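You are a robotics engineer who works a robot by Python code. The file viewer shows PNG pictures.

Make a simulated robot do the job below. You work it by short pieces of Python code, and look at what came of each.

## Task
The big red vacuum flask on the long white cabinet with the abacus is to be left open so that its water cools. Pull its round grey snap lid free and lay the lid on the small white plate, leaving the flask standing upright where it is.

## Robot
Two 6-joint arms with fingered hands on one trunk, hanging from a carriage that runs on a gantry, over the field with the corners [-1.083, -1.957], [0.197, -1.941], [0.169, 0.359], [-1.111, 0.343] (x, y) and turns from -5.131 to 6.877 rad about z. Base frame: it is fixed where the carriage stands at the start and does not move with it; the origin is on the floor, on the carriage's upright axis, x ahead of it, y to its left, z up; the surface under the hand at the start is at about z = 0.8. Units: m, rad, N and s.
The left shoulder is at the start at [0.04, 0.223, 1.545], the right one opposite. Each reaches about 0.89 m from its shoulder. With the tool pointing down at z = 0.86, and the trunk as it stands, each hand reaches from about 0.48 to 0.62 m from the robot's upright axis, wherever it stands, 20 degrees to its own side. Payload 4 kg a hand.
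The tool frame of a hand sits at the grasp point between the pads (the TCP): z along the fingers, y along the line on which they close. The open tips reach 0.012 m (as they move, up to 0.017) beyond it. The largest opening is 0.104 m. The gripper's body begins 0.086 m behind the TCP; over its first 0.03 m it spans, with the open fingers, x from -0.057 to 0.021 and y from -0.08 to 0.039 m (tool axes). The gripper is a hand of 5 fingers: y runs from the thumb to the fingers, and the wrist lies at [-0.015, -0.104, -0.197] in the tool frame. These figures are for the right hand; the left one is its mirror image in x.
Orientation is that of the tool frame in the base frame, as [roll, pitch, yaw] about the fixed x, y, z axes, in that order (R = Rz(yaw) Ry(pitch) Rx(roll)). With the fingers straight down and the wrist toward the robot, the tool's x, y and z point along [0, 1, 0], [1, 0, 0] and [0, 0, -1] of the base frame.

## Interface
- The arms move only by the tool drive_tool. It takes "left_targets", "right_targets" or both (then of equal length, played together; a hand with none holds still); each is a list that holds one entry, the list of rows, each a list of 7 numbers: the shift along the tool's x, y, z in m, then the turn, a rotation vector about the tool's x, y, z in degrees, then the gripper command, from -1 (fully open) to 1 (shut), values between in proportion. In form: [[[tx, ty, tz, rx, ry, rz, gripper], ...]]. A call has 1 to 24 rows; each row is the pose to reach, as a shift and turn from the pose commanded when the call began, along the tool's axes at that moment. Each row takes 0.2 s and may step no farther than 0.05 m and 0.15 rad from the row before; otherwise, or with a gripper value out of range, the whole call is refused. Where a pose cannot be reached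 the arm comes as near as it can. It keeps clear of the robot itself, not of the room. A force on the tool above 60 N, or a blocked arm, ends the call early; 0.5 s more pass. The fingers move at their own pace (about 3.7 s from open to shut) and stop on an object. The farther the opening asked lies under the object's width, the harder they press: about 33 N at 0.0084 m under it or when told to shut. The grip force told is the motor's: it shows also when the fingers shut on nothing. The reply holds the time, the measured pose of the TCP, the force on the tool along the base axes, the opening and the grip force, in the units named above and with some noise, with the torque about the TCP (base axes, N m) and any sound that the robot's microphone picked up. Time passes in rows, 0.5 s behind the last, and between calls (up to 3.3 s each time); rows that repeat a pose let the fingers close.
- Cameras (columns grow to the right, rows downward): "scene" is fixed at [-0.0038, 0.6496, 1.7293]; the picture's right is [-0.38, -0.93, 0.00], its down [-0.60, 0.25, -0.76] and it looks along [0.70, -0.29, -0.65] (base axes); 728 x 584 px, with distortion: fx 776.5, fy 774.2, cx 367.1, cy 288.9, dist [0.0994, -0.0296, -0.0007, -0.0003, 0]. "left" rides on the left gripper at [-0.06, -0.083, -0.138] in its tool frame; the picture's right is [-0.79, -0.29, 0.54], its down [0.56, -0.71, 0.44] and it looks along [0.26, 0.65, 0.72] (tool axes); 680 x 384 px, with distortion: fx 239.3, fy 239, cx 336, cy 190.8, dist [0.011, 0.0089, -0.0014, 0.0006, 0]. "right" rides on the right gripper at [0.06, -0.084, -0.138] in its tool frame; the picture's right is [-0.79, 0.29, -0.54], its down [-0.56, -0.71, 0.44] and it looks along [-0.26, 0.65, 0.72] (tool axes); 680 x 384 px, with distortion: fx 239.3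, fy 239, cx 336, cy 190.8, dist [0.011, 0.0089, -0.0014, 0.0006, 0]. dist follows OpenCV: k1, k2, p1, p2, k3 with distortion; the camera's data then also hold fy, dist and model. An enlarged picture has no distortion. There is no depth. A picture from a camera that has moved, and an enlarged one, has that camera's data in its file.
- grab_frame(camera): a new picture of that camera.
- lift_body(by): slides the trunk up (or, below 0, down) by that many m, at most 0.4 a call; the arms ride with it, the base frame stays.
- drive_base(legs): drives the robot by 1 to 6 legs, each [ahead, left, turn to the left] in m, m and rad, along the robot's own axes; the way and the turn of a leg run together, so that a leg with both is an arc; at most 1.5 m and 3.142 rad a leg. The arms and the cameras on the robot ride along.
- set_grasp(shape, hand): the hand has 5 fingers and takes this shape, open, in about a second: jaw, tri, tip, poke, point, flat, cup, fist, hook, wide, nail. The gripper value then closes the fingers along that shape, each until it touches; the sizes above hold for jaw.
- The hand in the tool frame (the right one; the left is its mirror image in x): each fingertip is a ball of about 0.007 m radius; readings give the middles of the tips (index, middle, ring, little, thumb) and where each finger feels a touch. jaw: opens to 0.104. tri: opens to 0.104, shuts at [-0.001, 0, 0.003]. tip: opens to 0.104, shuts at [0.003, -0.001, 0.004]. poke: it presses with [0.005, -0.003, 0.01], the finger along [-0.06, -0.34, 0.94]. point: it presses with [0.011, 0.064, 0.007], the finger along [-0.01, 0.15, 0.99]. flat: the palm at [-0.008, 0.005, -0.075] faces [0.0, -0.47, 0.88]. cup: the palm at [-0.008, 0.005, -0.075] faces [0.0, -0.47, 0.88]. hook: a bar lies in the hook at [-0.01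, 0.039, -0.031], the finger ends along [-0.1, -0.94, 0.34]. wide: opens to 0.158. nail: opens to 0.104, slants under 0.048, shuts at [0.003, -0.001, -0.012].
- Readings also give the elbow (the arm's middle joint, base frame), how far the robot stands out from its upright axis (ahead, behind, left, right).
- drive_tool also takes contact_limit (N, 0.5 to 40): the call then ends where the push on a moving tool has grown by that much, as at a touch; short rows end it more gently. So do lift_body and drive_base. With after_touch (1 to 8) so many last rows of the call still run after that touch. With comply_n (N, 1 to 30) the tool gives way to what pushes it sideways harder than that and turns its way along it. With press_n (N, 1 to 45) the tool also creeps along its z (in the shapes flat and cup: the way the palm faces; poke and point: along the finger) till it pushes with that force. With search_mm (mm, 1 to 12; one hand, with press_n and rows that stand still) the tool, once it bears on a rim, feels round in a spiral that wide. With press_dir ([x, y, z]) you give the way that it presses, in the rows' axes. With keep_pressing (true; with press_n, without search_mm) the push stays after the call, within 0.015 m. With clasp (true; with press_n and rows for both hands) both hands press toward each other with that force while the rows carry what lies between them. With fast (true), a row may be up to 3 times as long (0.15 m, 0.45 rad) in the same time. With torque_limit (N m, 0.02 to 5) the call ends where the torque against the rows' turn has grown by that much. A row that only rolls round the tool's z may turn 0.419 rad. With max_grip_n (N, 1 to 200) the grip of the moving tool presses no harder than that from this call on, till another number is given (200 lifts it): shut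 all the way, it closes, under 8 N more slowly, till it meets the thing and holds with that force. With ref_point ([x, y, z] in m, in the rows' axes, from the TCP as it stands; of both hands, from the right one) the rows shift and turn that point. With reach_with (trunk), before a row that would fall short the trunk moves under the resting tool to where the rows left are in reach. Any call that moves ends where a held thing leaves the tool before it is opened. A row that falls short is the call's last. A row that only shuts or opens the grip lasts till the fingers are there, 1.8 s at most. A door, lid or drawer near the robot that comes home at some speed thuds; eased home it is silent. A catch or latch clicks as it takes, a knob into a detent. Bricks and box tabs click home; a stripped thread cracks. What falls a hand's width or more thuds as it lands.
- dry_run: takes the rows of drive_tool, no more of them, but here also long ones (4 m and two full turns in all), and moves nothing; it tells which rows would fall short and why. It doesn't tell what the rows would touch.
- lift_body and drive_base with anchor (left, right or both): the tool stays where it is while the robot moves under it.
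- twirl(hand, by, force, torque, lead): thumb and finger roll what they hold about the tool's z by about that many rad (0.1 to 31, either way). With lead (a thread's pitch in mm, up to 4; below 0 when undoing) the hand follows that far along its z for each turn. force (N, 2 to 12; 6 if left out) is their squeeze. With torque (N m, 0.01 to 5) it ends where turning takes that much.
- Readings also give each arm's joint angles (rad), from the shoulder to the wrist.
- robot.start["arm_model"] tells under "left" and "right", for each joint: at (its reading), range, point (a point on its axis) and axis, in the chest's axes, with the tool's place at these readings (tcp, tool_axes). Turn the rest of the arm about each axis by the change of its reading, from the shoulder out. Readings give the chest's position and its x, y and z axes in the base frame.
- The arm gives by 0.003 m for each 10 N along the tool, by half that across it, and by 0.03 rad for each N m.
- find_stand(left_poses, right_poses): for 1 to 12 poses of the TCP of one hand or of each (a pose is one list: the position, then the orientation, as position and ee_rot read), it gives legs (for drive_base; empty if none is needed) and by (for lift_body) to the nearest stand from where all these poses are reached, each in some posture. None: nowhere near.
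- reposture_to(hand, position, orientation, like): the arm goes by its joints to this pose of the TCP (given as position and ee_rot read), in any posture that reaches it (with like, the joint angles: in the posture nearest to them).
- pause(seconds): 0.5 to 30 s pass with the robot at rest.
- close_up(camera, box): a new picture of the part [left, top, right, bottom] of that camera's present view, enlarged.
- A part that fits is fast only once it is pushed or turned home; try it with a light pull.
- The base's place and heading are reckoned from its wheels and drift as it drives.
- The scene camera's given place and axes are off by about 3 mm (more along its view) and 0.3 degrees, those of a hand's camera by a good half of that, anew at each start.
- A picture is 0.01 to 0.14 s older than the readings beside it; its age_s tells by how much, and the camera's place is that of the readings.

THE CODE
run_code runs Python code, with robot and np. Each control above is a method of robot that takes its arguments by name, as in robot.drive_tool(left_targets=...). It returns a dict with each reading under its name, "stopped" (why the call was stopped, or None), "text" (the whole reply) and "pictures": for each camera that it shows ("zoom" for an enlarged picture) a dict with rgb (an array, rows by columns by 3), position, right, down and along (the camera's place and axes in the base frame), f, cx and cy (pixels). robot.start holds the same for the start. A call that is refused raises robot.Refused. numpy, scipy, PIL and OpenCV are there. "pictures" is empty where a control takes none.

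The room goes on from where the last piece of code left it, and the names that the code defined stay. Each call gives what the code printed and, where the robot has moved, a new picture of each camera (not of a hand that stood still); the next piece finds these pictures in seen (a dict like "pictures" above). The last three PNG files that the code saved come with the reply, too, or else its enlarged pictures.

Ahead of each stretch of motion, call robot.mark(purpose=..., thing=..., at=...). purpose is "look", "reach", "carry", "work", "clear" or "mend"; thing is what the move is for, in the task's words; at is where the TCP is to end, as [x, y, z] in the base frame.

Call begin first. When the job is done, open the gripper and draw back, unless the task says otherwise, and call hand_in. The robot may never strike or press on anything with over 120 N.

Request:
begin()

```text
The code runs in /workdir/runs/start0.
time: 0.0
left_position: [0.2446, 0.3774, 0.9812]
left_ee_rot: [-3.141, 0.001, 1.57]
left_contact_force: [-0.4, 0.5, -0.1]
left_moment: [0.02, 0.05, 0.03]
left_opening: 0.1037
left_gripper_force: 0.1
left_shape: jaw
left_fingertips: [[-0.0113, 0.0575, 0.0029], [0.01, 0.0594, 0.0043], [0.0308, 0.0587, -0.0003], [0.055, 0.0546, -0.0169], [-0.0002, -0.0581, 0.0025]]
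left_joint angles: [-0.77, 0.476, 0.0, 2.002, 0.131, -0.574, 0.361]
left_elbow: [-0.1517, 0.38, 1.3047]
right_position: [0.6192, 0.0716, 0.9814]
right_ee_rot: [-3.14, 0.001, 1.571]
right_contact_force: [-0.4, -0.9, -0.1]
right_moment: [0.01, 0.02, 0.02]
right_opening: 0.1038
right_gripper_force: 0.1
right_shape: jaw
right_fingertips: [[0.0108, 0.0586, 0.0026], [-0.0104, 0.0585, 0.0037], [-0.0304, 0.0591, 0.0001], [-0.0555, 0.0552, -0.0182], [0.0009, -0.0592, 0.002]]
right_joint angles: [0.733, -0.365, 0.0, 0.459, 2.513, 0.651, -2.585]
right_elbow: [0.2769, -0.1, 1.3253]
trunk travel left (down, up): [-0.718, 0.082]
robot x, y, heading: [0.0009, -0.0011, -0.006]
stands out: [0.695, 0.225, 0.45, 0.295]
chest position: [0.0001, -0.0009, 1.5446]
chest axes: [[1.0, 0.0, 0.0], [0.0, 1.0, 0.0], [0.0, 0.0, 1.0]]
at 0 s; pictures: scene, right, left
```

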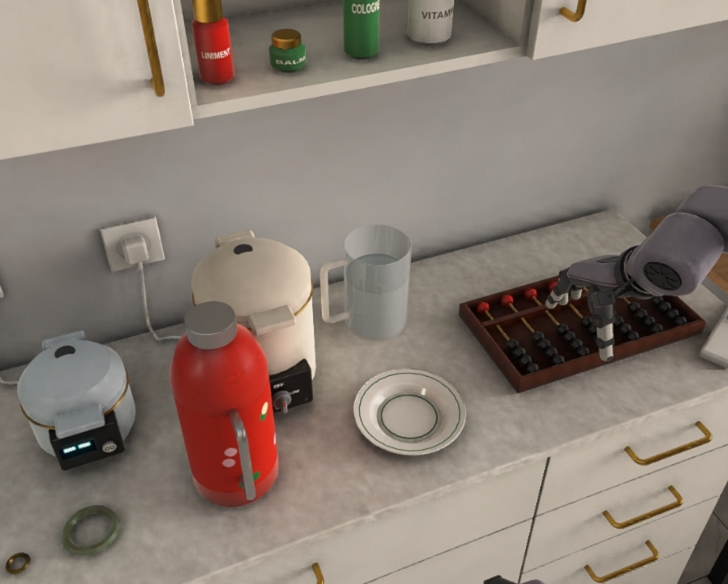

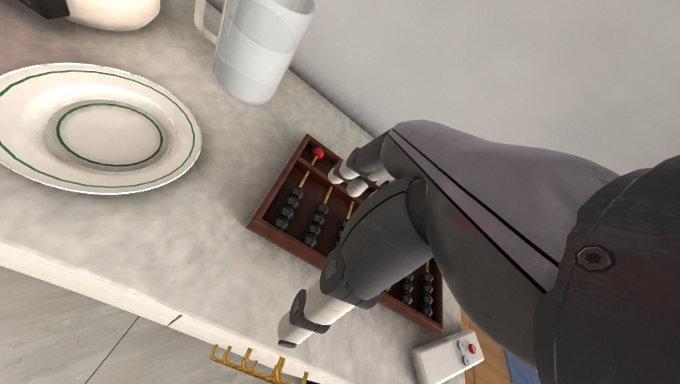

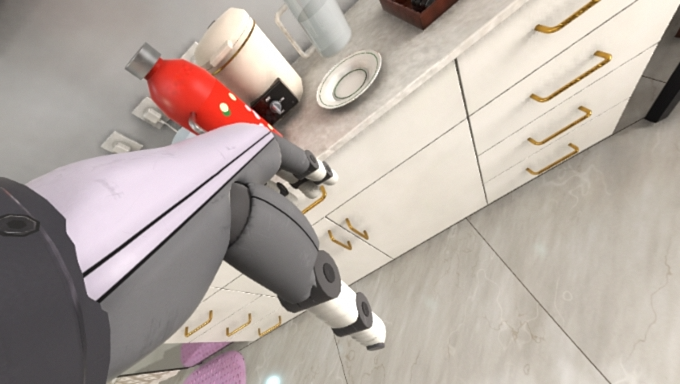

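```python
import json
print({k:v for k,v in robot.start.items() if k not in('pictures','text','arm_model')})
print(json.dumps(robot.start['arm_model'],default=str))
for k,p in robot.start['pictures'].items(): print(k,{a:b for a,b in p.items() if a!='rgb'})
z1=robot.close_up(camera='scene',box=[130,280,330,520])
z2=robot.close_up(camera='scene',box=[160,285,270,375])
z3=robot.close_up(camera='left',box=[110,20,310,160])
```

```text
{'stopped': None, 'time': 0.0, 'left_position': [0.2446, 0.3774, 0.9812], 'left_ee_rot': [-3.141, 0.001, 1.57], 'left_contact_force': [-0.4, 0.5, -0.1], 'left_moment': [0.02, 0.05, 0.03], 'left_opening': 0.1037, 'left_gripper_force': 0.1, 'left_shape': 'jaw', 'left_fingertips': [[-0.0113, 0.0575, 0.0029], [0.01, 0.0594, 0.0043], [0.0308, 0.0587, -0.0003], [0.055, 0.0546, -0.0169], [-0.0002, -0.0581, 0.0025]], 'left_joint angles': [-0.77, 0.476, 0.0, 2.002, 0.131, -0.574, 0.361], 'left_elbow': [-0.1517, 0.38, 1.3047], 'right_position': [0.6192, 0.0716, 0.9814], 'right_ee_rot': [-3.14, 0.001, 1.571], 'right_contact_force': [-0.4, -0.9, -0.1], 'right_moment': [0.01, 0.02, 0.02], 'right_opening': 0.1038, 'right_gripper_force': 0.1, 'right_shape': 'jaw', 'right_fingertips': [[0.0108, 0.0586, 0.0026], [-0.0104, 0.0585, 0.0037], [-0.0304, 0.0591, 0.0001], [-0.0555, 0.0552, -0.0182], [0.0009, -0.0592, 0.002]], 'right_joint angles': [0.733, -0.365, 0.0, 0.459, 2.513, 0.651, -2.585], 'right_elbow': [0.2769, -0.1, 1.3253], 'trunk travel left (down, up)': [-0.718, 0.082], 'robot x, y, heading': [0.0009, -0.0011, -0.006], 'stands out': [0.695, 0.225, 0.45, 0.295], 'chest position': [0.0001, -0.0009, 1.5446], 'chest axes': [[1.0, 0.0, 0.0], [0.0, 1.0, 0.0], [0.0, 0.0, 1.0]]}
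{"left": {"at": [-0.76952, 0.47578, 0.0, 2.00259, 0.13107, -0.57421, 0.36059], "range": [[-1.15192, 2.96706], [-0.40143, 2.56563], [0.0, 0.0], [0.03491, 2.51327], [-2.86234, 2.86234], [-2.00713, 2.00713], [-3.00197, 3.00197]], "point": [[0.04, 0.1523, 0.0], [0.04, 0.223, 0.0], [-0.0239, 0.2703, -0.0659], [-0.1511, 0.3806, -0.2408], [-0.0689, 0.3742, -0.3032], [0.1401, 0.3925, -0.3665], [0.1732, 0.3925, -0.4104]], "axis": [[0.0, -1.0, 0.0], [0.7183, 0.0, -0.6957], [0.0, 0.0, 0.0], [-0.3186, -0.889, -0.329], [-0.9112, 0.1917, 0.3646], [-0.2818, -0.9357, -0.2123], [-0.6018, 0.0, 0.7986]], "slides": [false, false, false, false, false, false, false], "tcp": [0.2445, 0.3775, -0.5637], "tool_axes": [[0.0, 1.0, 0.0], [1.0, 0.0, 0.0], [0.0, 0.0, -1.0]]}, "right": {"at": [0.73339, -0.36547, 0.0, 0.45902, 2.51362, 0.65101, -2.58448], "range": [[-1.15192, 2.96706], [-0.40143, 2.56563], [0.0, 0.0], [0.03491, 2.51327], [-2.86234, 2.86234], [-2.00713, 2.00713], [-3.00197, 3.00197]], "point": [[0.04, -0.1524, 0.0], [0.04, -0.223, 0.0], [0.1045, -0.1861, -0.0716], [0.2776, -0.1, -0.2185], [0.3538, -0.0635, -0.2782], [0.5142, 0.0569, -0.3665], [0.5473, 0.0568, -0.4104]], "axis": [[0.0, -1.0, 0.0], [-0.743, 0.0, -0.6693], [0.0, 0.0, 0.0], [0.2392, -0.934, -0.2655], [0.8896, 0.3204, -0.3256], [-0.4222, 0.8488, -0.3183], [0.6019, -0.0001, -0.7985]], "slides": [false, false, false, false, false, false, false], "tcp": [0.6187, 0.0718, -0.5637], "tool_axes": [[0.0, 1.0, -0.0001], [1.0, 0.0, 0.0002], [0.0002, -0.0001, -1.0]]}}
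scene {'position': array([-0.0038,  0.6496,  1.7293]), 'right': array([-0.3779, -0.9258,  0.    ]), 'down': array([-0.6045,  0.2467, -0.7574]), 'along': array([ 0.7013, -0.2862, -0.6529]), 'f': 776.5, 'cx': 367.1, 'cy': 288.9, 'fy': 774.2, 'dist': array([ 0.0994, -0.0296, -0.0007, -0.0003,  0.    ]), 'model': 'radial', 'age_s': 0.018}
right {'position': array([0.5346, 0.1323, 1.1179]), 'right': array([ 0.2887, -0.7887,  0.5427]), 'down': array([-0.7061, -0.5582, -0.4356]), 'along': array([ 0.6465, -0.2575, -0.7181]), 'f': 239.3, 'cx': 336.0, 'cy': 190.8, 'fy': 239.0, 'dist': array([ 0.011 ,  0.0089, -0.0014,  0.0006,  0.    ]), 'model': 'radial', 'age_s': 0.02}
left {'position': array([0.1605, 0.3166, 1.119 ]), 'right': array([-0.2884, -0.7888, -0.5427]), 'down': array([-0.7059,  0.5582, -0.4361]), 'along': array([ 0.647 ,  0.2572, -0.7178]), 'f': 239.3, 'cx': 336.0, 'cy': 190.8, 'fy': 239.0, 'dist': array([ 0.011 ,  0.0089, -0.0014,  0.0006,  0.    ]), 'model': 'radial', 'age_s': 0.037}
at 0 s; pictures: 002_zoom.png, 003_zoom.png, 004_zoom.png
```

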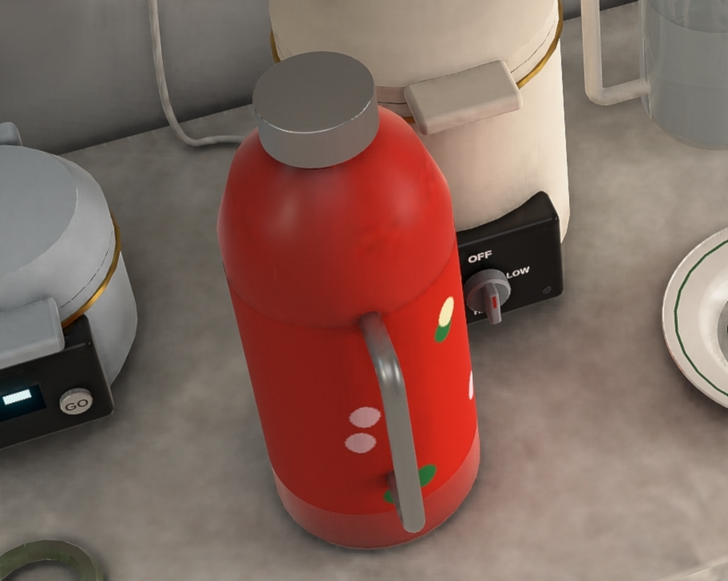

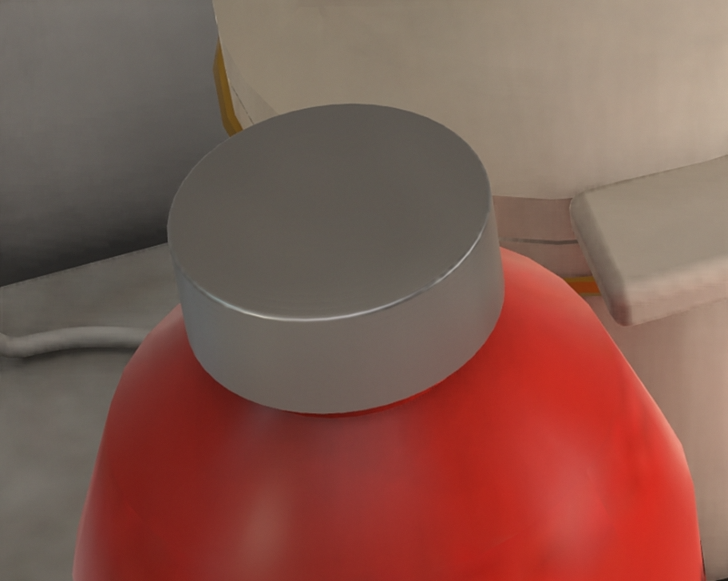

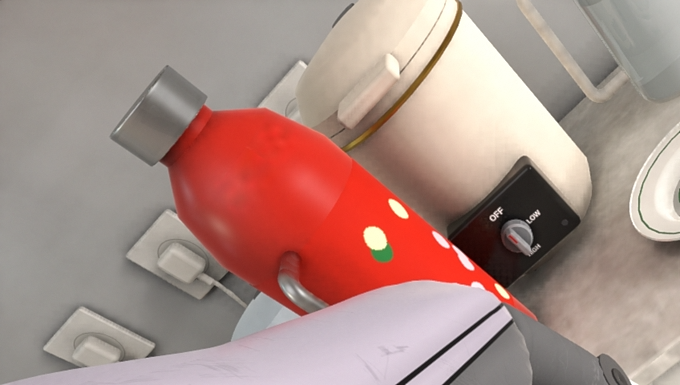

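```python
import cv2
from scipy.spatial.transform import Rotation as Rot
from scipy.optimize import least_squares
from PIL import Image, ImageDraw
np.set_printoptions(precision=4,suppress=True)
def pic(r): return list(r['pictures'].values())[0]
Z1,Z2,Z3=pic(z1),pic(z2),pic(z3)
for p in (Z1,Z2,Z3): print({a:b for a,b in p.items() if a!='rgb'},p['rgb'].shape)
def KD(p):
    K=np.array([[p['f'],0,p['cx']],[0,p.get('fy',p['f']),p['cy']],[0,0,1.]])
    D=np.array(p.get('dist',np.zeros(5)),float)
    return K,D
def ray(p,u,v):
    K,D=KD(p)
    x,y=cv2.undistortPoints(np.array([[[u,v]]],float),K,D)[0,0]
    d=x*np.array(p['right'])+y*np.array(p['down'])+np.array(p['along'])
    return np.array(p['position']),d/np.linalg.norm(d)
def proj(p,P):
    K,D=KD(p)
    P=np.atleast_2d(P)-np.array(p['position'])
    Q=P@np.array([p['right'],p['down'],p['along']]).T
    return cv2.projectPoints(Q.astype(float),np.zeros(3),np.zeros(3),K,D)[0][:,0]
def onz(p,u,v,z):
    o,d=ray(p,u,v); return o+d*(z-o[2])/d[2]
def tri(*obs):
    A=np.zeros((3,3));b=np.zeros(3);rs=[]
    for p,u,v in obs:
        o,d=ray(p,u,v);M=np.eye(3)-np.outer(d,d);A+=M;b+=M@o;rs.append((o,M))
    X=np.linalg.solve(A,b)
    return X,[float(np.linalg.norm(M@(X-o))) for o,M in rs]
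S0=robot.start['pictures']
print('lid top',tri((Z2,330,211),(Z3,139,101)))
print('plate',tri((S0['scene'],409,416),(S0['right'],110,134),(S0['left'],350,83)))
z4=robot.close_up(camera='scene',box=[340,355,480,470]);Z4=pic(z4)
z5=robot.close_up(camera='right',box=[0,50,240,210]);Z5=pic(z5)
z6=robot.close_up(camera='left',box=[295,40,405,120]);Z6=pic(z6)
```

```text
{'position': array([-0.0038,  0.6496,  1.7293]), 'right': array([-0.3779, -0.9258,  0.    ]), 'down': array([-0.6045,  0.2467, -0.7574]), 'along': array([ 0.7013, -0.2862, -0.6529]), 'f': 1889.8, 'cx': 694.5, 'cy': 21.5, 'age_s': 0.018} (581, 728, 3)
{'position': array([-0.0038,  0.6496,  1.7293]), 'right': array([-0.3779, -0.9258,  0.    ]), 'down': array([-0.6045,  0.2467, -0.7574]), 'along': array([ 0.7013, -0.2862, -0.6529]), 'f': 5011.8, 'cx': 1340.1, 'cy': 24.9, 'age_s': 0.018} (581, 728, 3)
{'position': array([0.1605, 0.3166, 1.119 ]), 'right': array([-0.2884, -0.7888, -0.5427]), 'down': array([-0.7059,  0.5582, -0.4361]), 'along': array([ 0.647 ,  0.2572, -0.7178]), 'f': 661.8, 'cx': 683.5, 'cy': 467.9, 'age_s': 0.037} (385, 680, 3)
lid top (array([0.6889, 0.5654, 1.1059]), [0.0016838061820309887, 0.0016838061820313567])
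plate (array([0.6837, 0.2976, 0.8118]), [0.0027292280737114642, 0.0009320854312037366, 0.0029754583327747334])
at 0 s; pictures: 005_zoom.png, 006_zoom.png, 007_zoom.png
```

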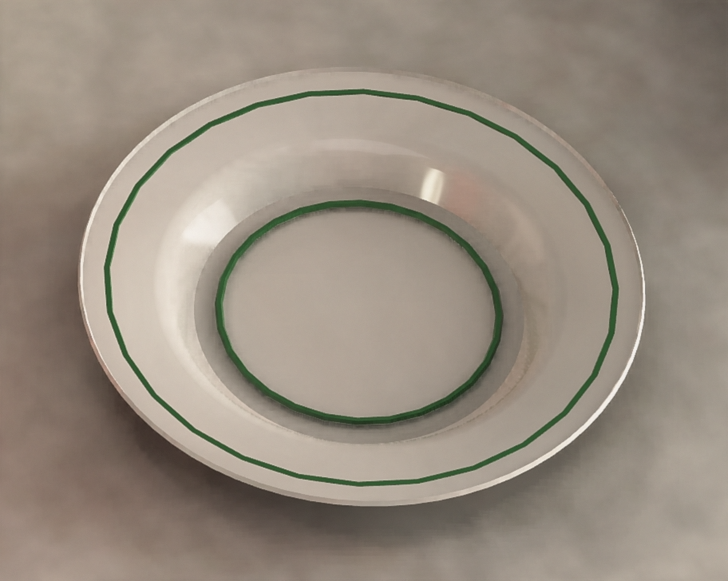

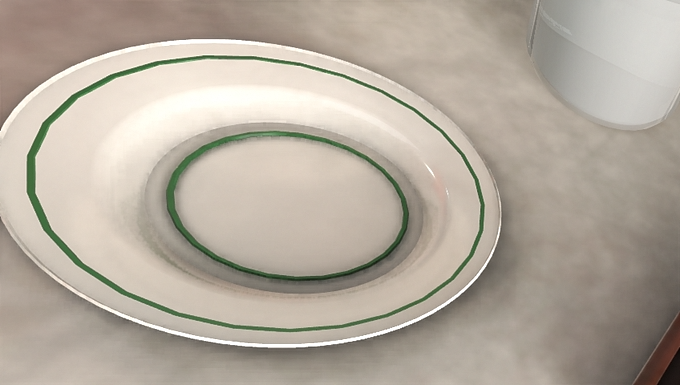

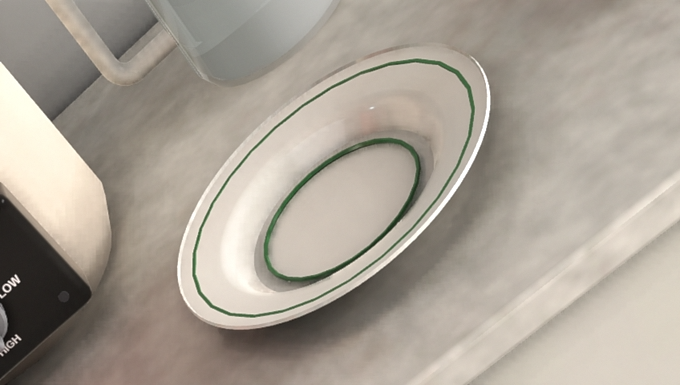

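```python
def fitcirc(obs,x0,fix=None):
    def res(x):
        r=[]
        for p,pts in obs:
            th=np.linspace(0,2*np.pi,720)
            C=np.c_[x[0]+x[3]*np.cos(th),x[1]+x[3]*np.sin(th),np.full(720,x[2])]
            uv=proj(p,C);dist=np.linalg.norm(x[:3]-p['position'])
            for q in pts: r.append(np.min(np.linalg.norm(uv-q,axis=1))*dist/p['f']*1000)
        return np.array(r)
    s=least_squares(res,x0,diff_step=1e-4,x_scale=0.01);return s.x,np.sqrt(np.mean(s.fun**2))
print('inner ring',fitcirc([(Z4,[(218,305),(355,203),(499,315),(360,420),(250,385),(460,237)]),(Z5,[(171,197),(270,133),(406,213),(305,278),(220,259),(370,165)]),(Z6,[(267,250),(290,279),(417,165),(385,141),(320,168),(370,245)])],[.684,.297,.81,.04]))
print('rim',fitcirc([(Z4,[(79,280),(355,67),(645,295),(370,505)]),(Z5,[(200,39),(501,205),(285,348),(60,280)]),(Z6,[(178,270),(235,329),(491,95),(430,44)])],[.684,.297,.83,.08]))
print('lid top',fitcirc([(Z2,[(168,230),(350,103),(492,195),(310,320),(220,303),(440,277),(230,137),(450,132)]),(Z3,[(111,136),(167,66)])],[.689,.565,1.106,.03]))
print('lid bot',fitcirc([(Z2,[(190,345),(335,413),(504,295),(250,398),(440,381)]),(Z3,[(152,166),(207,97),(183,135)])],[.689,.565,1.08,.03]))
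for z in (0.795,0.8,0.805):
    P=np.array([onz(Z1,u,v,z) for u,v in [(283,503),(320,537),(370,548),(420,538),(460,510),(478,475)]])
    s=least_squares(lambda x:np.linalg.norm(P[:,:2]-x[:2],axis=1)-x[2],[.69,.56,.06]);print(z,s.x,s.fun)
# silhouette radius
def sil(p,u,v,c):
    o,d=ray(p,u,v);t=((c-o[:2])@d[:2])/(d[:2]@d[:2]);X=o+t*d
    return np.cross(d[:2]/np.linalg.norm(d[:2]),X[:2]-c),X[2]
c=np.array([.688,.565])
for u,v in [(218,225),(229,283),(250,380),(273,475),(456,230),(467,330),(478,430)]: print('S',sil(Z1,u,v,c))
for u,v in [(212,110),(165,165),(265,109),(177,215),(320,133),(215,260),(353,157),(420,215),(490,280)]: print('L',sil(Z3,u,v,c))
print('handle top',tri((Z1,371,322),(Z3,290,262)))
print('edge',[onz(S0['scene'],u,v,.8) for u,v in[(200,578),(450,480),(720,388)]])
print('wall',[onz(S0['scene'],u,v,.8) for u,v in[(150,330),(420,260),(605,211)]])
print('cooker knob',tri((Z1,490,295),(Z3,516,238)),'cooker handle',tri((Z1,521,102),(Z3,397,75)),tri((Z1,425,130),(Z3,349,127)))
z7=robot.close_up(camera='left',box=[150,90,240,150]);Z7=pic(z7)
```

```text
inner ring (array([0.6883, 0.2972, 0.8076, 0.0418]), np.float64(1.6643325757806562))
rim (array([0.6886, 0.2968, 0.8234, 0.0845]), np.float64(1.2841440107127342))
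lid top (array([0.6876, 0.5663, 1.1064, 0.0295]), np.float64(0.8419228410696684))
lid bot (array([0.6894, 0.5663, 1.0827, 0.0303]), np.float64(0.5422475324576187))
0.795 [0.6989 0.565  0.0605] [ 0.0005 -0.0007 -0.0004  0.0005  0.0007 -0.0007]
0.8 [0.6951 0.5655 0.0601] [ 0.0005 -0.0007 -0.0004  0.0005  0.0007 -0.0007]
0.805 [0.6913 0.5659 0.0598] [ 0.0005 -0.0006 -0.0004  0.0005  0.0007 -0.0007]
S (array(0.0598), np.float64(1.032543404817127))
S (array(0.0612), np.float64(0.989581469627257))
S (array(0.0624), np.float64(0.9111539147695671))
S (array(0.0624), np.float64(0.8252240426173626))
S (array(-0.0583), np.float64(0.9954086287258964))
S (array(-0.0577), np.float64(0.9144608248343457))
S (array(-0.0571), np.float64(0.8244545406366669))
L (array(-0.0252), np.float64(1.077512798893152))
L (array(0.0221), np.float64(1.0787695664796582))
L (array(-0.0479), np.float64(1.0569862495677287))
L (array(0.0451), np.float64(1.0586879648563157))
L (array(-0.0597), np.float64(1.0253112548447565))
L (array(0.057), np.float64(1.0276868792554337))
L (array(-0.0621), np.float64(1.0009575778636746))
L (array(-0.0617), np.float64(0.9410870243822597))
L (array(-0.0584), np.float64(0.8634627359091351))
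handle top (array([0.6271, 0.5657, 1.0019]), [0.0008231645683000606, 0.000823164568299826])
edge [array([0.5542, 0.65  , 0.8   ]), array([0.5646, 0.2907, 0.8   ]), array([ 0.5637, -0.1801,  0.8   ])]
wall [array([1.0347, 0.6276, 0.8   ]), array([1.0348, 0.1163, 0.8   ]), array([ 1.0371, -0.3026,  0.8   ])]
cooker knob (array([0.7451, 0.4769, 0.8583]), [0.001216046210362651, 0.001216046210362643]) cooker handle (array([0.7437, 0.4483, 1.0088]), [0.0008641614516453702, 0.0008641614516452906]) (array([0.7436, 0.5035, 1.0079]), [0.0012398062527982302, 0.0012398062527982391])
at 0 s; pictures: 008_zoom.png
```

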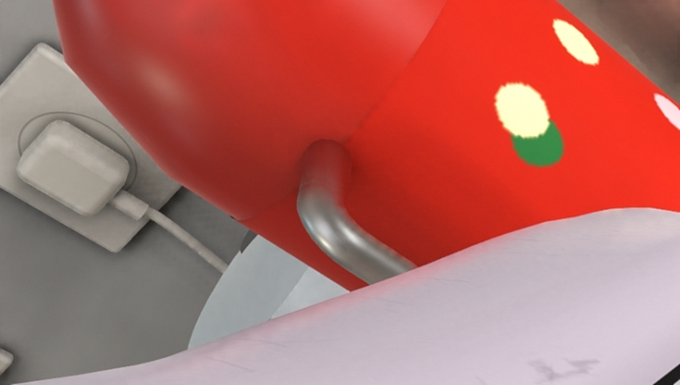

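```python
def ony(p,u,v,y):
    o,d=ray(p,u,v); return o+d*(y-o[1])/d[1]
def onx(p,u,v,x):
    o,d=ray(p,u,v); return o+d*(x-o[0])/d[0]
for uv in [(327,152),(320,195),(345,240),(395,277)]: print('Lh',ony(Z7,*uv,.566))
for uv in [(380,340),(392,375),(402,450),(413,522)]: print('Sh',[onx(Z1,*uv,x) for x in(.58,.59,.6)])
print('low stub',onx(Z1,396,485,.629))
print('upper cab',[onx(S0['scene'],193,125,x) for x in(.7,.75,.8,.85,.9)])
AM=robot.start['arm_model']
def fk(hand,q,full=False):
    m=AM[hand];R=np.eye(3);t=np.zeros(3);pts=[]
    for i in range(7):
        a=np.array(m['axis'][i]);p=np.array(m['point'][i]);pts.append(R@p+t)
        if i==2: continue
        Ri=Rot.from_rotvec(a/np.linalg.norm(a)*(q[i]-m['at'][i])).as_matrix()
        t=R@(p-Ri@p)+t;R=R@Ri
    P=R@np.array(m['tcp'])+t;T=R@np.array(m['tool_axes']).T
    return (P,T,np.array(pts)) if full else (P,T)
IDX=[0,1,3,4,5,6]
def ik(hand,P,T,base,q0):
    Rb=Rot.from_euler('z',base[3]).as_matrix();Pc=Rb.T@(np.array(P)-base[:3]);Tc=Rb.T@T
    rg=np.array(AM[hand]['range'])[IDX]
    def full(x): q=np.zeros(7);q[IDX]=x;return q
    def res(x):
        p,t=fk(hand,full(x));return np.r_[p-Pc,0.2*Rot.from_matrix(t@Tc.T).as_rotvec()]
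    s=least_squares(res,np.clip(np.array(q0)[IDX],rg[:,0]+1e-4,rg[:,1]-1e-4),bounds=(rg[:,0],rg[:,1]))
    q=full(s.x);return q,np.linalg.norm(s.fun),fk(hand,q,True)[2]@Rb.T+base[:3]
def Tdown(yaw): return Rot.from_euler('z',yaw,degrees=True).as_matrix()@np.array([[0,1,0],[1,0,0],[0,0,-1.]])
def Tside(a,tilt=0): return Rot.from_euler('z',-a,degrees=True).as_matrix()@Rot.from_euler('y',90+tilt,degrees=True).as_matrix()
LID=np.array([.689,.566,1.103]);PL=np.array([.688,.297,.828]);HB=np.array([.59,.566,.94])
for base in ([.1,.33,1.445,.44],[.1,.33,1.445,.2],[.12,.33,1.5,.3],[.15,.33,1.545,.2],[.15,.33,1.545,.35]):
    base=np.array(base);print('base',base)
    for nm,h,P,T in [('lid','right',LID,Tdown(45)),('lid70','right',LID,Tdown(70)),('plate','right',PL,Tdown(30)),('h20','left',HB,Tside(20)),('h35','left',HB,Tside(35))]:
        q,e,pts=ik(h,P,T,base,AM[h]['at']);print('  ',nm,q,round(e,4),'elbow',pts[3],'wrist',pts[5])
```

```text
Lh [0.6369 0.566  1.002 ]
Lh [0.6125 0.566  1.0017]
Lh [0.5986 0.566  0.993 ]
Lh [0.5964 0.566  0.9776]
Sh [array([0.58  , 0.5698, 1.0413]), array([0.59  , 0.5684, 1.0295]), array([0.6   , 0.567 , 1.0177])]
Sh [array([0.58  , 0.5669, 1.0142]), array([0.59  , 0.5655, 1.002 ]), array([0.6   , 0.5641, 0.9897])]
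Sh [array([0.58  , 0.5681, 0.9562]), array([0.59  , 0.5667, 0.943 ]), array([0.6   , 0.5653, 0.9297])]
Sh [array([0.58  , 0.5685, 0.8954]), array([0.59  , 0.5672, 0.8811]), array([0.6   , 0.5658, 0.8668])]
low stub [0.629  0.5675 0.8632]
upper cab [array([0.7   , 0.5475, 1.348 ]), array([0.75  , 0.5402, 1.3209]), array([0.8   , 0.533 , 1.2938]), array([0.85  , 0.5257, 1.2667]), array([0.9   , 0.5185, 1.2396])]
base [0.1   0.33  1.445 0.44 ]
   lid [ 0.6659 -0.2781  0.      1.3169  2.8623  1.4072 -3.002 ] 0.0855 elbow [0.3974 0.328  1.2035] wrist [0.6198 0.5341 1.3003]
   lid70 [ 1.334  -0.3219  0.      0.0349  2.7608  0.9978 -3.002 ] 0.1523 elbow [0.4783 0.382  1.3978] wrist [0.6469 0.6309 1.2914]
   plate [ 0.1061  0.1118  0.      1.2983  2.8623  0.7111 -2.9527] 0.0692 elbow [0.3075 0.1388 1.1082] wrist [0.5572 0.3066 1.0042]
   h20 [ 0.0506 -0.167   0.      0.9986  2.8623 -0.5131 -1.4948] 0.0007 elbow [0.1085 0.5172 1.1076] wrist [0.3688 0.5361 0.9255]
   h35 [ 0.0789 -0.1106  0.      1.1185  2.2287 -0.506  -0.8431] 0.0 elbow [0.1091 0.5388 1.1064] wrist [0.3686 0.5936 0.925 ]
base [0.1   0.33  1.445 0.2  ]
   lid [ 1.3053 -0.4014  0.      0.0349  2.8623  0.8506 -3.002 ] 0.084 elbow [0.4641 0.3135 1.3911] wrist [0.6676 0.535  1.2868]
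   lid70 [ 1.2885 -0.4014  0.      0.0349  2.8623  0.7947 -3.002 ] 0.1543 elbow [0.4632 0.3133 1.3858] wrist [0.6649 0.5344 1.2775]
   plate [ 0.8253 -0.0556  0.      0.0349  2.7655  0.2808 -3.002 ] 0.0711 elbow [0.4472 0.1924 1.2342] wrist [0.625  0.3053 0.9948]
   h20 [-0.0658 -0.2708  0.      1.1632  0.1577  0.5021  1.1612] 0.0 elbow [0.1215 0.4679 1.1121] wrist [0.369  0.5353 0.925 ]
   h35 [-0.0486  0.0798  0.      1.21    2.7652 -0.4501 -1.1483] 0.0 elbow [0.1028 0.5861 1.1009] wrist [0.3686 0.5936 0.925 ]
base [0.12 0.33 1.5  0.3 ]
   lid [ 1.2372 -0.3845  0.      0.0349  2.8329  0.8687 -3.002 ] 0.0783 elbow [0.4834 0.3441 1.4242] wrist [0.6601 0.5786 1.3008]
   lid70 [ 1.2047 -0.4014  0.      0.0349  2.7213  0.7692 -3.002 ] 0.1367 elbow [0.4773 0.3478 1.4149] wrist [0.6456 0.5821 1.2784]
   plate [ 0.2604  0.0109  0.      0.8964  2.8623  0.4629 -3.002 ] 0.0595 elbow [0.3378 0.1601 1.1753] wrist [0.5728 0.2931 1.0068]
   h20 [ 0.0109 -0.0151  0.      0.9702  2.8623 -0.5384 -1.3557] 0.0316 elbow [0.1264 0.5599 1.1563] wrist [0.3652 0.5674 0.946 ]
   h35 [ 0.1085  0.0213  0.      0.7926  2.7288 -0.7184 -1.2305] 0.0 elbow [0.1545 0.5817 1.1613] wrist [0.3686 0.5936 0.925 ]
base [0.15  0.33  1.545 0.2  ]
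   lid [ 1.1117 -0.4014  0.      0.0349  2.8623  0.6864 -3.002 ] 0.0798 elbow [0.4982 0.3103 1.4318] wrist [0.6775 0.5269 1.2826]
   lid70 [ 1.0433 -0.4014  0.      0.0349  2.6787  0.4559 -3.002 ] 0.1465 elbow [0.4899 0.3086 1.4117] wrist [0.6559 0.5187 1.2377]
   plate [ 0.6773 -0.1348  0.      0.0349  0.5628 -0.1195 -0.8132] 0.0085 elbow [0.4568 0.2119 1.2982] wrist [0.6122 0.2325 1.0194]
   h20 [-0.0255  0.0867  0.      0.8963  2.8623 -0.6034 -1.2638] 0.0562 elbow [0.1601 0.59   1.2015] wrist [0.3696 0.5915 0.9619]
   h35 [ 0.1443  0.0966  0.      0.508   2.8623 -0.9361 -1.3107] 0.01 elbow [0.216  0.6048 1.2104] wrist [0.3697 0.6036 0.9317]
base [0.15  0.33  1.545 0.35 ]
   lid [ 1.1542 -0.3559  0.      0.0349  2.8134  0.8249 -3.002 ] 0.0848 elbow [0.5115 0.3522 1.4422] wrist [0.6725 0.5853 1.2964]
   lid70 [ 1.1206 -0.4014  0.      0.0349  2.6314  0.7309 -3.002 ] 0.1319 elbow [0.4982 0.3629 1.4344] wrist [0.6428 0.5985 1.2741]
   plate [ 0.2335  0.0415  0.      0.7682  2.8623  0.3133 -3.002 ] 0.0496 elbow [0.3713 0.1582 1.2175] wrist [0.5752 0.2853 1.0087]
   h20 [ 0.1003 -0.0201  0.      0.6578  2.8623 -0.7546 -1.4027] 0.0331 elbow [0.1742 0.5688 1.2057] wrist [0.3637 0.5681 0.95  ]
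   h35 [ 0.3037  0.0125  0.      0.264   2.7648 -1.0112 -1.3645] 0.0076 elbow [0.2335 0.6024 1.2257] wrist [0.3662 0.593  0.936 ]
at 0 s; pictures: none, as the robot has not moved
```

```python
HB=np.array([.597,.566,.945])
def TsideR(a,tilt=0): return Rot.from_euler('z',a,degrees=True).as_matrix()@Rot.from_euler('y',90+tilt,degrees=True).as_matrix()@Rot.from_euler('z',180,degrees=True).as_matrix()
def margin(h,q):
    rg=np.array(AM[h]['range'])[IDX];return float(np.min(np.r_[q[IDX]-rg[:,0],rg[:,1]-q[IDX]]))
for base in ([.15,.33,1.46,.3],[.15,.33,1.46,.6],[.12,.25,1.46,.5]):
    base=np.array(base);print('base',base)
    for yaw in(-15,0,15,30):
        for nm,P in(('lid',LID),('plate',PL)):
            q,e,pts=ik('right',P,Tdown(yaw),base,AM['right']['at']);print('  R',nm,yaw,q.round(2),round(e,4),round(margin('right',q),2))
    for a in (10,30):
        q,e,pts=ik('left',HB,Tside(a),base,[0,0,0,1.2,.1,.5,1.1]);print('  L h',a,q.round(2),round(e,4),round(margin('left',q),2))
print('swap')
for base in ([.15,.33,1.46,.3],[.15,.3,1.42,.2],[.15,.25,1.4,.3]):
    base=np.array(base);print('base',base)
    for yaw in(-30,0):
        for nm,P in(('lid',LID),('plate',PL)):
            q,e,pts=ik('left',P,Tdown(yaw),base,AM['left']['at']);print('  L',nm,yaw,q.round(2),round(e,4),round(margin('left',q),2))
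    for a in (30,50):
        q,e,pts=ik('right',HB,TsideR(a),base,[0,0,0,1.2,.1,.5,1.1]);print('  R h',a,q.round(2),round(e,4),round(margin('right',q),2))
```

```text
base [0.15 0.33 1.46 0.3 ]
  R lid -15 [ 0.67 -0.4   0.    1.25  2.66  1.55 -2.52] 0.0735 0.0
  R plate -15 [ 0.12 -0.04  0.    1.32  2.68  0.92 -2.4 ] 0.0 0.18
  R lid 0 [ 0.57 -0.4   0.    1.38  2.76  1.45 -2.81] 0.0598 0.0
  R plate 0 [ 0.09  0.01  0.    1.32  2.86  0.8  -2.7 ] 0.0058 0.0
  R lid 15 [ 0.54 -0.4   0.    1.4   2.84  1.4  -3.  ] 0.0444 0.0
  R plate 15 [ 0.09 -0.01  0.    1.31  2.86  0.73 -2.92] 0.0329 0.0
  R lid 30 [ 0.62 -0.4   0.    1.27  2.86  1.4  -3.  ] 0.0612 0.0
  R plate 30 [ 0.08 -0.01  0.    1.27  2.86  0.65 -3.  ] 0.066 0.0
  L h 10 [-0.11 -0.38  0.    1.13  0.21  0.62  1.03] 0.0 0.02
  L h 30 [-0.09 -0.23  0.    1.05 -0.35  0.6   1.63] 0.0 0.18
base [0.15 0.33 1.46 0.6 ]
  R lid -15 [ 0.44 -0.39  0.    1.69  2.28  1.64 -2.48] 0.0 0.01
  R plate -15 [-0.07  0.24  0.    1.52  2.84  1.06 -2.11] 0.0 0.03
  R lid 0 [ 0.4  -0.33  0.    1.76  2.47  1.57 -2.71] 0.0 0.07
  R plate 0 [-0.11  0.25  0.    1.53  2.86  0.91 -2.31] 0.0153 0.0
  R lid 15 [ 0.38 -0.24  0.    1.79  2.71  1.54 -2.91] 0.0 0.09
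  R plate 15 [-0.15  0.25  0.    1.53  2.86  0.76 -2.5 ] 0.0369 0.0
  R lid 30 [ 0.39 -0.18  0.    1.77  2.86  1.51 -3.  ] 0.0248 0.0
  R plate 30 [-0.18  0.25  0.    1.52  2.86  0.63 -2.68] 0.0614 0.0
  L h 10 [ 0.15 -0.4   0.    0.55 -0.23  0.88  1.33] 0.0304 0.0
  L h 30 [ 0.07 -0.35  0.    0.74 -0.68  0.71  1.74] 0.0 0.05
base [0.12 0.25 1.46 0.5 ]
  R lid -15 [ 0.84 -0.4   0.    1.    2.41  1.52 -2.22] 0.0216 0.0
  R plate -15 [ 0.2   0.    0.    1.23  2.63  1.   -2.19] 0.0 0.23
  R lid 0 [ 0.71 -0.4   0.    1.19  2.48  1.42 -2.53] 0.0128 0.0
  R plate 0 [ 0.16  0.06  0.    1.26  2.83  0.86 -2.5 ] 0.0 0.03
  R lid 15 [ 0.64 -0.4   0.    1.3   2.59  1.34 -2.81] 0.0 0.01
  R plate 15 [ 0.14  0.06  0.    1.25  2.86  0.76 -2.72] 0.0218 0.0
  R lid 30 [ 0.65 -0.34  0.    1.27  2.78  1.31 -3.  ] 0.0132 0.0
  R plate 30 [ 0.14  0.05  0.    1.23  2.86  0.7  -2.94] 0.0491 0.0
  L h 10 [ 0.15 -0.34  0.    0.81  0.04  0.62  1.21] 0.0 0.07
  L h 30 [ 0.22 -0.19  0.    0.64 -0.52  0.71  1.78] 0.0 0.21
swap
base [0.15 0.33 1.46 0.3 ]
  L lid -30 [ 0.53 -0.34  0.    1.57  0.12 -1.61 -0.69] 0.0 0.06
  L plate -30 [ 0.69 -0.4   0.    0.03  2.45 -0.02 -3.  ] 0.0607 0.0
  L lid 0 [ 0.47 -0.4   0.    1.58 -0.15 -1.47 -0.27] 0.0211 0.0
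  L plate 0 [ 0.65 -0.4   0.    0.17  2.79  0.22 -3.  ] 0.0393 0.0
  R h 30 [ 0.39 -0.4   0.    0.05  0.1   1.26  1.12] 0.122 0.0
  R h 50 [ 0.4  -0.4   0.    0.03 -0.06  1.2   1.21] 0.0734 0.0
base [0.15 0.3  1.42 0.2 ]
  L lid -30 [ 0.54 -0.14  0.    1.73  0.27 -1.75 -0.56] 0.0 0.26
  L plate -30 [ 0.85 -0.4   0.    0.03  0.52 -0.42 -0.94] 0.0472 0.0
  L lid 0 [ 0.48 -0.31  0.    1.76 -0.18 -1.6  -0.21] 0.0 0.09
  L plate 0 [ 0.8  -0.4   0.    0.03  0.15 -0.27 -0.19] 0.0859 0.0
  R h 30 [ 0.41 -0.4   0.    0.03 -0.17  1.25  1.21] 0.1664 0.0
  R h 50 [ 0.43 -0.4   0.    0.03 -0.33  1.16  1.34] 0.118 0.0
base [0.15 0.25 1.4  0.3 ]
  L lid -30 [ 0.66 -0.14  0.    1.6   0.33 -1.76 -0.62] 0.0 0.24
  L plate -30 [ 0.64 -0.4   0.    0.53  0.36 -0.77 -0.89] 0.0537 0.0
  L lid 0 [ 0.58 -0.28  0.    1.66 -0.1  -1.62 -0.26] 0.0 0.12
  L plate 0 [ 0.57 -0.4   0.    0.56  0.16 -0.61 -0.34] 0.09 0.0
  R h 30 [ 0.47 -0.4   0.    0.03 -0.1   1.23  1.19] 0.1801 0.0
  R h 50 [ 0.48 -0.4   0.    0.03 -0.27  1.14  1.32] 0.1317 0.0
at 0 s; pictures: none, as the robot has not moved
```

```python
from scipy.optimize import minimize
QR=[.5,-.3,0,1.6,2.5,1.5,-2.7];QP=[.1,.1,0,1.3,2.6,1.0,-2.2];QL=[0,-.1,0,1.1,-.4,.6,1.6]
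def ev(x,show=False):
    base=np.array(x[:4]);ms=[]
    for nm,h,P,T,q0 in [('lid','right',LID,Tdown(x[4]*57.3),QR),('up','right',LID+[0,0,.05],Tdown(x[4]*57.3),QR),('plate','right',PL,Tdown(x[5]*57.3),QP),('h','left',HB,Tside(x[6]*57.3),QL)]:
        q,e,pts=ik(h,P,T,base,q0);ms.append(margin(h,q)-10*e)
        if show: print(nm,q.round(2),round(e,4),round(margin(h,q),2),'elbow',pts[3],'wrist',pts[5])
    return -min(ms)
best=[]
for bx in(.1,.15):
  for by in(.2,.25,.3):
    for bz in(1.42,1.48):
      for hd in(.6,.75,.9):
        for yl in (0.05,.2):
          x=[bx,by,bz,hd,yl,-.45,.6];best.append((ev(x),x))
best.sort(key=lambda a:a[0])
for b in best[:8]:print(b)
ev(best[0][1],True)
```

```text
(np.float64(-0.11874312602011505), [0.15, 0.2, 1.42, 0.75, 0.2, -0.45, 0.6])
(np.float64(-0.11850284354791193), [0.15, 0.25, 1.42, 0.75, 0.05, -0.45, 0.6])
(np.float64(-0.11850284354791193), [0.15, 0.25, 1.42, 0.75, 0.2, -0.45, 0.6])
(np.float64(-0.11499206653591834), [0.1, 0.25, 1.42, 0.6, 0.2, -0.45, 0.6])
(np.float64(-0.08584064712849575), [0.15, 0.2, 1.42, 0.75, 0.05, -0.45, 0.6])
(np.float64(-0.0816486438474311), [0.1, 0.25, 1.42, 0.6, 0.05, -0.45, 0.6])
(np.float64(-0.08120357607720848), [0.1, 0.3, 1.42, 0.6, 0.05, -0.45, 0.6])
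(np.float64(-0.08120357607720848), [0.1, 0.3, 1.42, 0.6, 0.2, -0.45, 0.6])
lid [ 0.64 -0.27  0.    1.51  2.55  1.58 -2.67] 0.0 0.13 elbow [0.4313 0.2835 1.1727] wrist [0.5896 0.5306 1.3002]
up [ 0.71 -0.28  0.    1.55  2.54  1.69 -2.72] 0.0 0.12 elbow [0.4407 0.2972 1.1897] wrist [0.5896 0.5306 1.3502]
plate [ 0.08  0.08  0.    1.53  2.62  1.38 -1.89] 0.0 0.25 elbow [0.3923 0.0819 1.0805] wrist [0.5874 0.329  1.0252]
h [ 0.34 -0.21  0.    0.55 -0.95  0.8   2.1 ] 0.0 0.19 elbow [0.1787 0.4323 1.1123] wrist [0.3753 0.5912 0.93  ]
at 0 s; pictures: none, as the robot has not moved
```

```python
bd=[(0,.15),(.1,.33),(1.33,1.55),(.3,.9),(-.3,.5),(-.7,.3),(.3,.7)]
s=minimize(ev,[.13,.24,1.42,.72,.15,-.45,.6],method='Nelder-Mead',bounds=bd,options=dict(maxfev=400));print(s.x,s.fun);ev(s.x,True)
x=[.13,.27,1.42,.72,.15,-.45,.65];print(ev(x,True))
def pose(P,T): return list(map(float,np.r_[P,Rot.from_matrix(T).as_euler('xyz')]))
print(robot.find_stand(left_poses=[pose(HB,Tside(35,5))],right_poses=[pose(LID,Tdown(9)),pose(LID+[0,0,.05],Tdown(9)),pose(PL,Tdown(-25))])['text'])
```

```text
[ 0.1266  0.1082  1.33    0.8657  0.1651 -0.6657  0.6868] -0.21969004706099382
lid [ 1.01 -0.18  0.    1.15  2.58  1.67 -2.51] 0.0 0.22 elbow [0.4709 0.2645 1.1746] wrist [0.5884 0.5341 1.3002]
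up [ 1.09 -0.18  0.    1.16  2.58  1.75 -2.54] 0.0 0.22 elbow [0.4786 0.2737 1.2006] wrist [0.5884 0.5341 1.3502]
plate [ 0.31  0.07  0.    1.52  2.55  1.75 -1.76] 0.0 0.25 elbow [0.4269 0.0789 1.0119] wrist [0.5966 0.3498 1.0252]
h [ 0.69 -0.18  0.    0.25 -1.14  0.89  2.31] 0.0 0.22 elbow [0.1852 0.4251 1.0888] wrist [0.3783 0.6103 0.93  ]
lid [ 0.56 -0.18  0.    1.68  2.63  1.66 -2.72] 0.0 0.22 elbow [0.4196 0.3103 1.1485] wrist [0.588  0.5356 1.3002]
up [ 0.63 -0.19  0.    1.73  2.61  1.77 -2.77] 0.0 0.21 elbow [0.4327 0.3258 1.1656] wrist [0.588  0.5356 1.3502]
plate [ 0.01  0.23  0.    1.58  2.77  1.35 -1.9 ] 0.0 0.09 elbow [0.3842 0.0908 1.0854] wrist [0.5874 0.329  1.0252]
h [ 0.25 -0.29  0.    0.63 -1.    0.76  2.07] 0.0 0.11 elbow [0.163  0.4631 1.1088] wrist [0.3768 0.6023 0.93  ]
-0.09279982372511199
legs: [[0.075, 0.225, 0.0], [0.0, 0.0, 0.524]]
by: -0.3
at 0 s; pictures: scene
```

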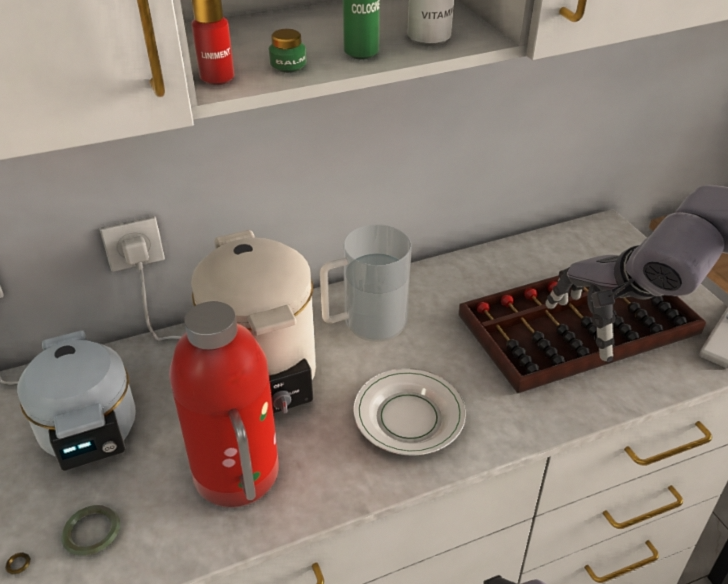

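```python
for x in ([.11,.2,1.36,.68,.15,-.4,.6],[.1,.22,1.36,.62,.15,-.35,.6],[.12,.2,1.38,.7,.17,-.4,.6]):
    print(x,ev(x,True))
    for f in (0,.5,1):
        b=np.array([x[0]*f,x[1]*f,x[2],x[3]*f])
        q,e,_=ik('right',[.619,.072,.981],Tdown(0),b,QP);print('  anchored',f,q.round(2),round(e,4))
z8=robot.close_up(camera='scene',box=[380,0,620,110]);Z8=pic(z8)
z9=robot.close_up(camera='left',box=[80,264,320,384])
```

```text
lid [ 0.84 -0.28  0.    1.34  2.56  1.63 -2.65] 0.0 0.12 elbow [0.429  0.2942 1.1632] wrist [0.5879 0.5356 1.3002]
up [ 0.93 -0.29  0.    1.35  2.56  1.72 -2.69] 0.0 0.12 elbow [0.4399 0.3045 1.1859] wrist [0.588  0.5356 1.3502]
plate [ 0.18  0.09  0.    1.58  2.67  1.45 -2.08] 0.0 0.2 elbow [0.3724 0.0864 1.0286] wrist [0.5859 0.3239 1.0252]
h [ 0.29 -0.21  0.    0.83 -1.1   0.64  2.34] 0.0 0.19 elbow [0.1429 0.4196 1.0458] wrist [0.3753 0.5912 0.93  ]
[0.11, 0.2, 1.36, 0.68, 0.15, -0.4, 0.6] -0.11619766206930032
  anchored 0 [ 0.61 -0.4   0.    1.22  2.8   1.26 -3.  ] 0.0268
  anchored 0.5 [ 0.22  0.01  0.    1.99  2.86  1.59 -2.87] 0.0195
  anchored 1 [-0.51  0.81  0.    2.47  2.86  1.59 -1.9 ] 0.0786
lid [ 0.85 -0.31  0.    1.32  2.57  1.61 -2.69] 0.0 0.09 elbow [0.4177 0.3009 1.1652] wrist [0.588  0.5356 1.3002]
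up [ 0.93 -0.31  0.    1.34  2.57  1.7  -2.72] 0.0 0.09 elbow [0.429  0.3104 1.1879] wrist [0.588  0.5356 1.3502]
plate [ 0.2   0.09  0.    1.56  2.7   1.38 -2.17] 0.0 0.17 elbow [0.358  0.0942 1.0297] wrist [0.5847 0.3188 1.0252]
h [ 0.24 -0.21  0.    0.9  -1.07  0.59  2.32] 0.0 0.19 elbow [0.134  0.4283 1.0404] wrist [0.3753 0.5912 0.93  ]
[0.1, 0.22, 1.36, 0.62, 0.15, -0.35, 0.6] -0.09012576500144563
  anchored 0 [ 0.61 -0.4   0.    1.22  2.8   1.26 -3.  ] 0.0268
  anchored 0.5 [ 0.24  0.    0.    1.96  2.86  1.58 -2.9 ] 0.0207
  anchored 1 [-0.43  0.75  0.    2.42  2.86  1.57 -2.03] 0.0832
lid [ 0.78 -0.27  0.    1.39  2.56  1.61 -2.67] 0.0 0.13 elbow [0.4291 0.2908 1.1663] wrist [0.5886 0.5336 1.3002]
up [ 0.86 -0.28  0.    1.42  2.56  1.71 -2.7 ] 0.0 0.12 elbow [0.4396 0.3022 1.1871] wrist [0.5886 0.5336 1.3502]
plate [ 0.15  0.09  0.    1.56  2.66  1.41 -2.04] 0.0 0.2 elbow [0.3769 0.0833 1.0458] wrist [0.5859 0.3239 1.0252]
h [ 0.3  -0.22  0.    0.74 -1.04  0.68  2.25] 0.0 0.19 elbow [0.1526 0.4228 1.0679] wrist [0.3753 0.5912 0.93  ]
[0.12, 0.2, 1.38, 0.7, 0.17, -0.4, 0.6] -0.12113457103478784
  anchored 0 [ 0.59 -0.4   0.    1.19  2.79  1.2  -3.  ] 0.0234
  anchored 0.5 [ 0.17  0.02  0.    1.98  2.86  1.54 -2.84] 0.0197
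  anchored 1 [-1.15  1.88  0.    2.42  2.86  1.31 -0.55] 0.0645
at 0 s; pictures: 011_zoom.png, 012_zoom.png
```

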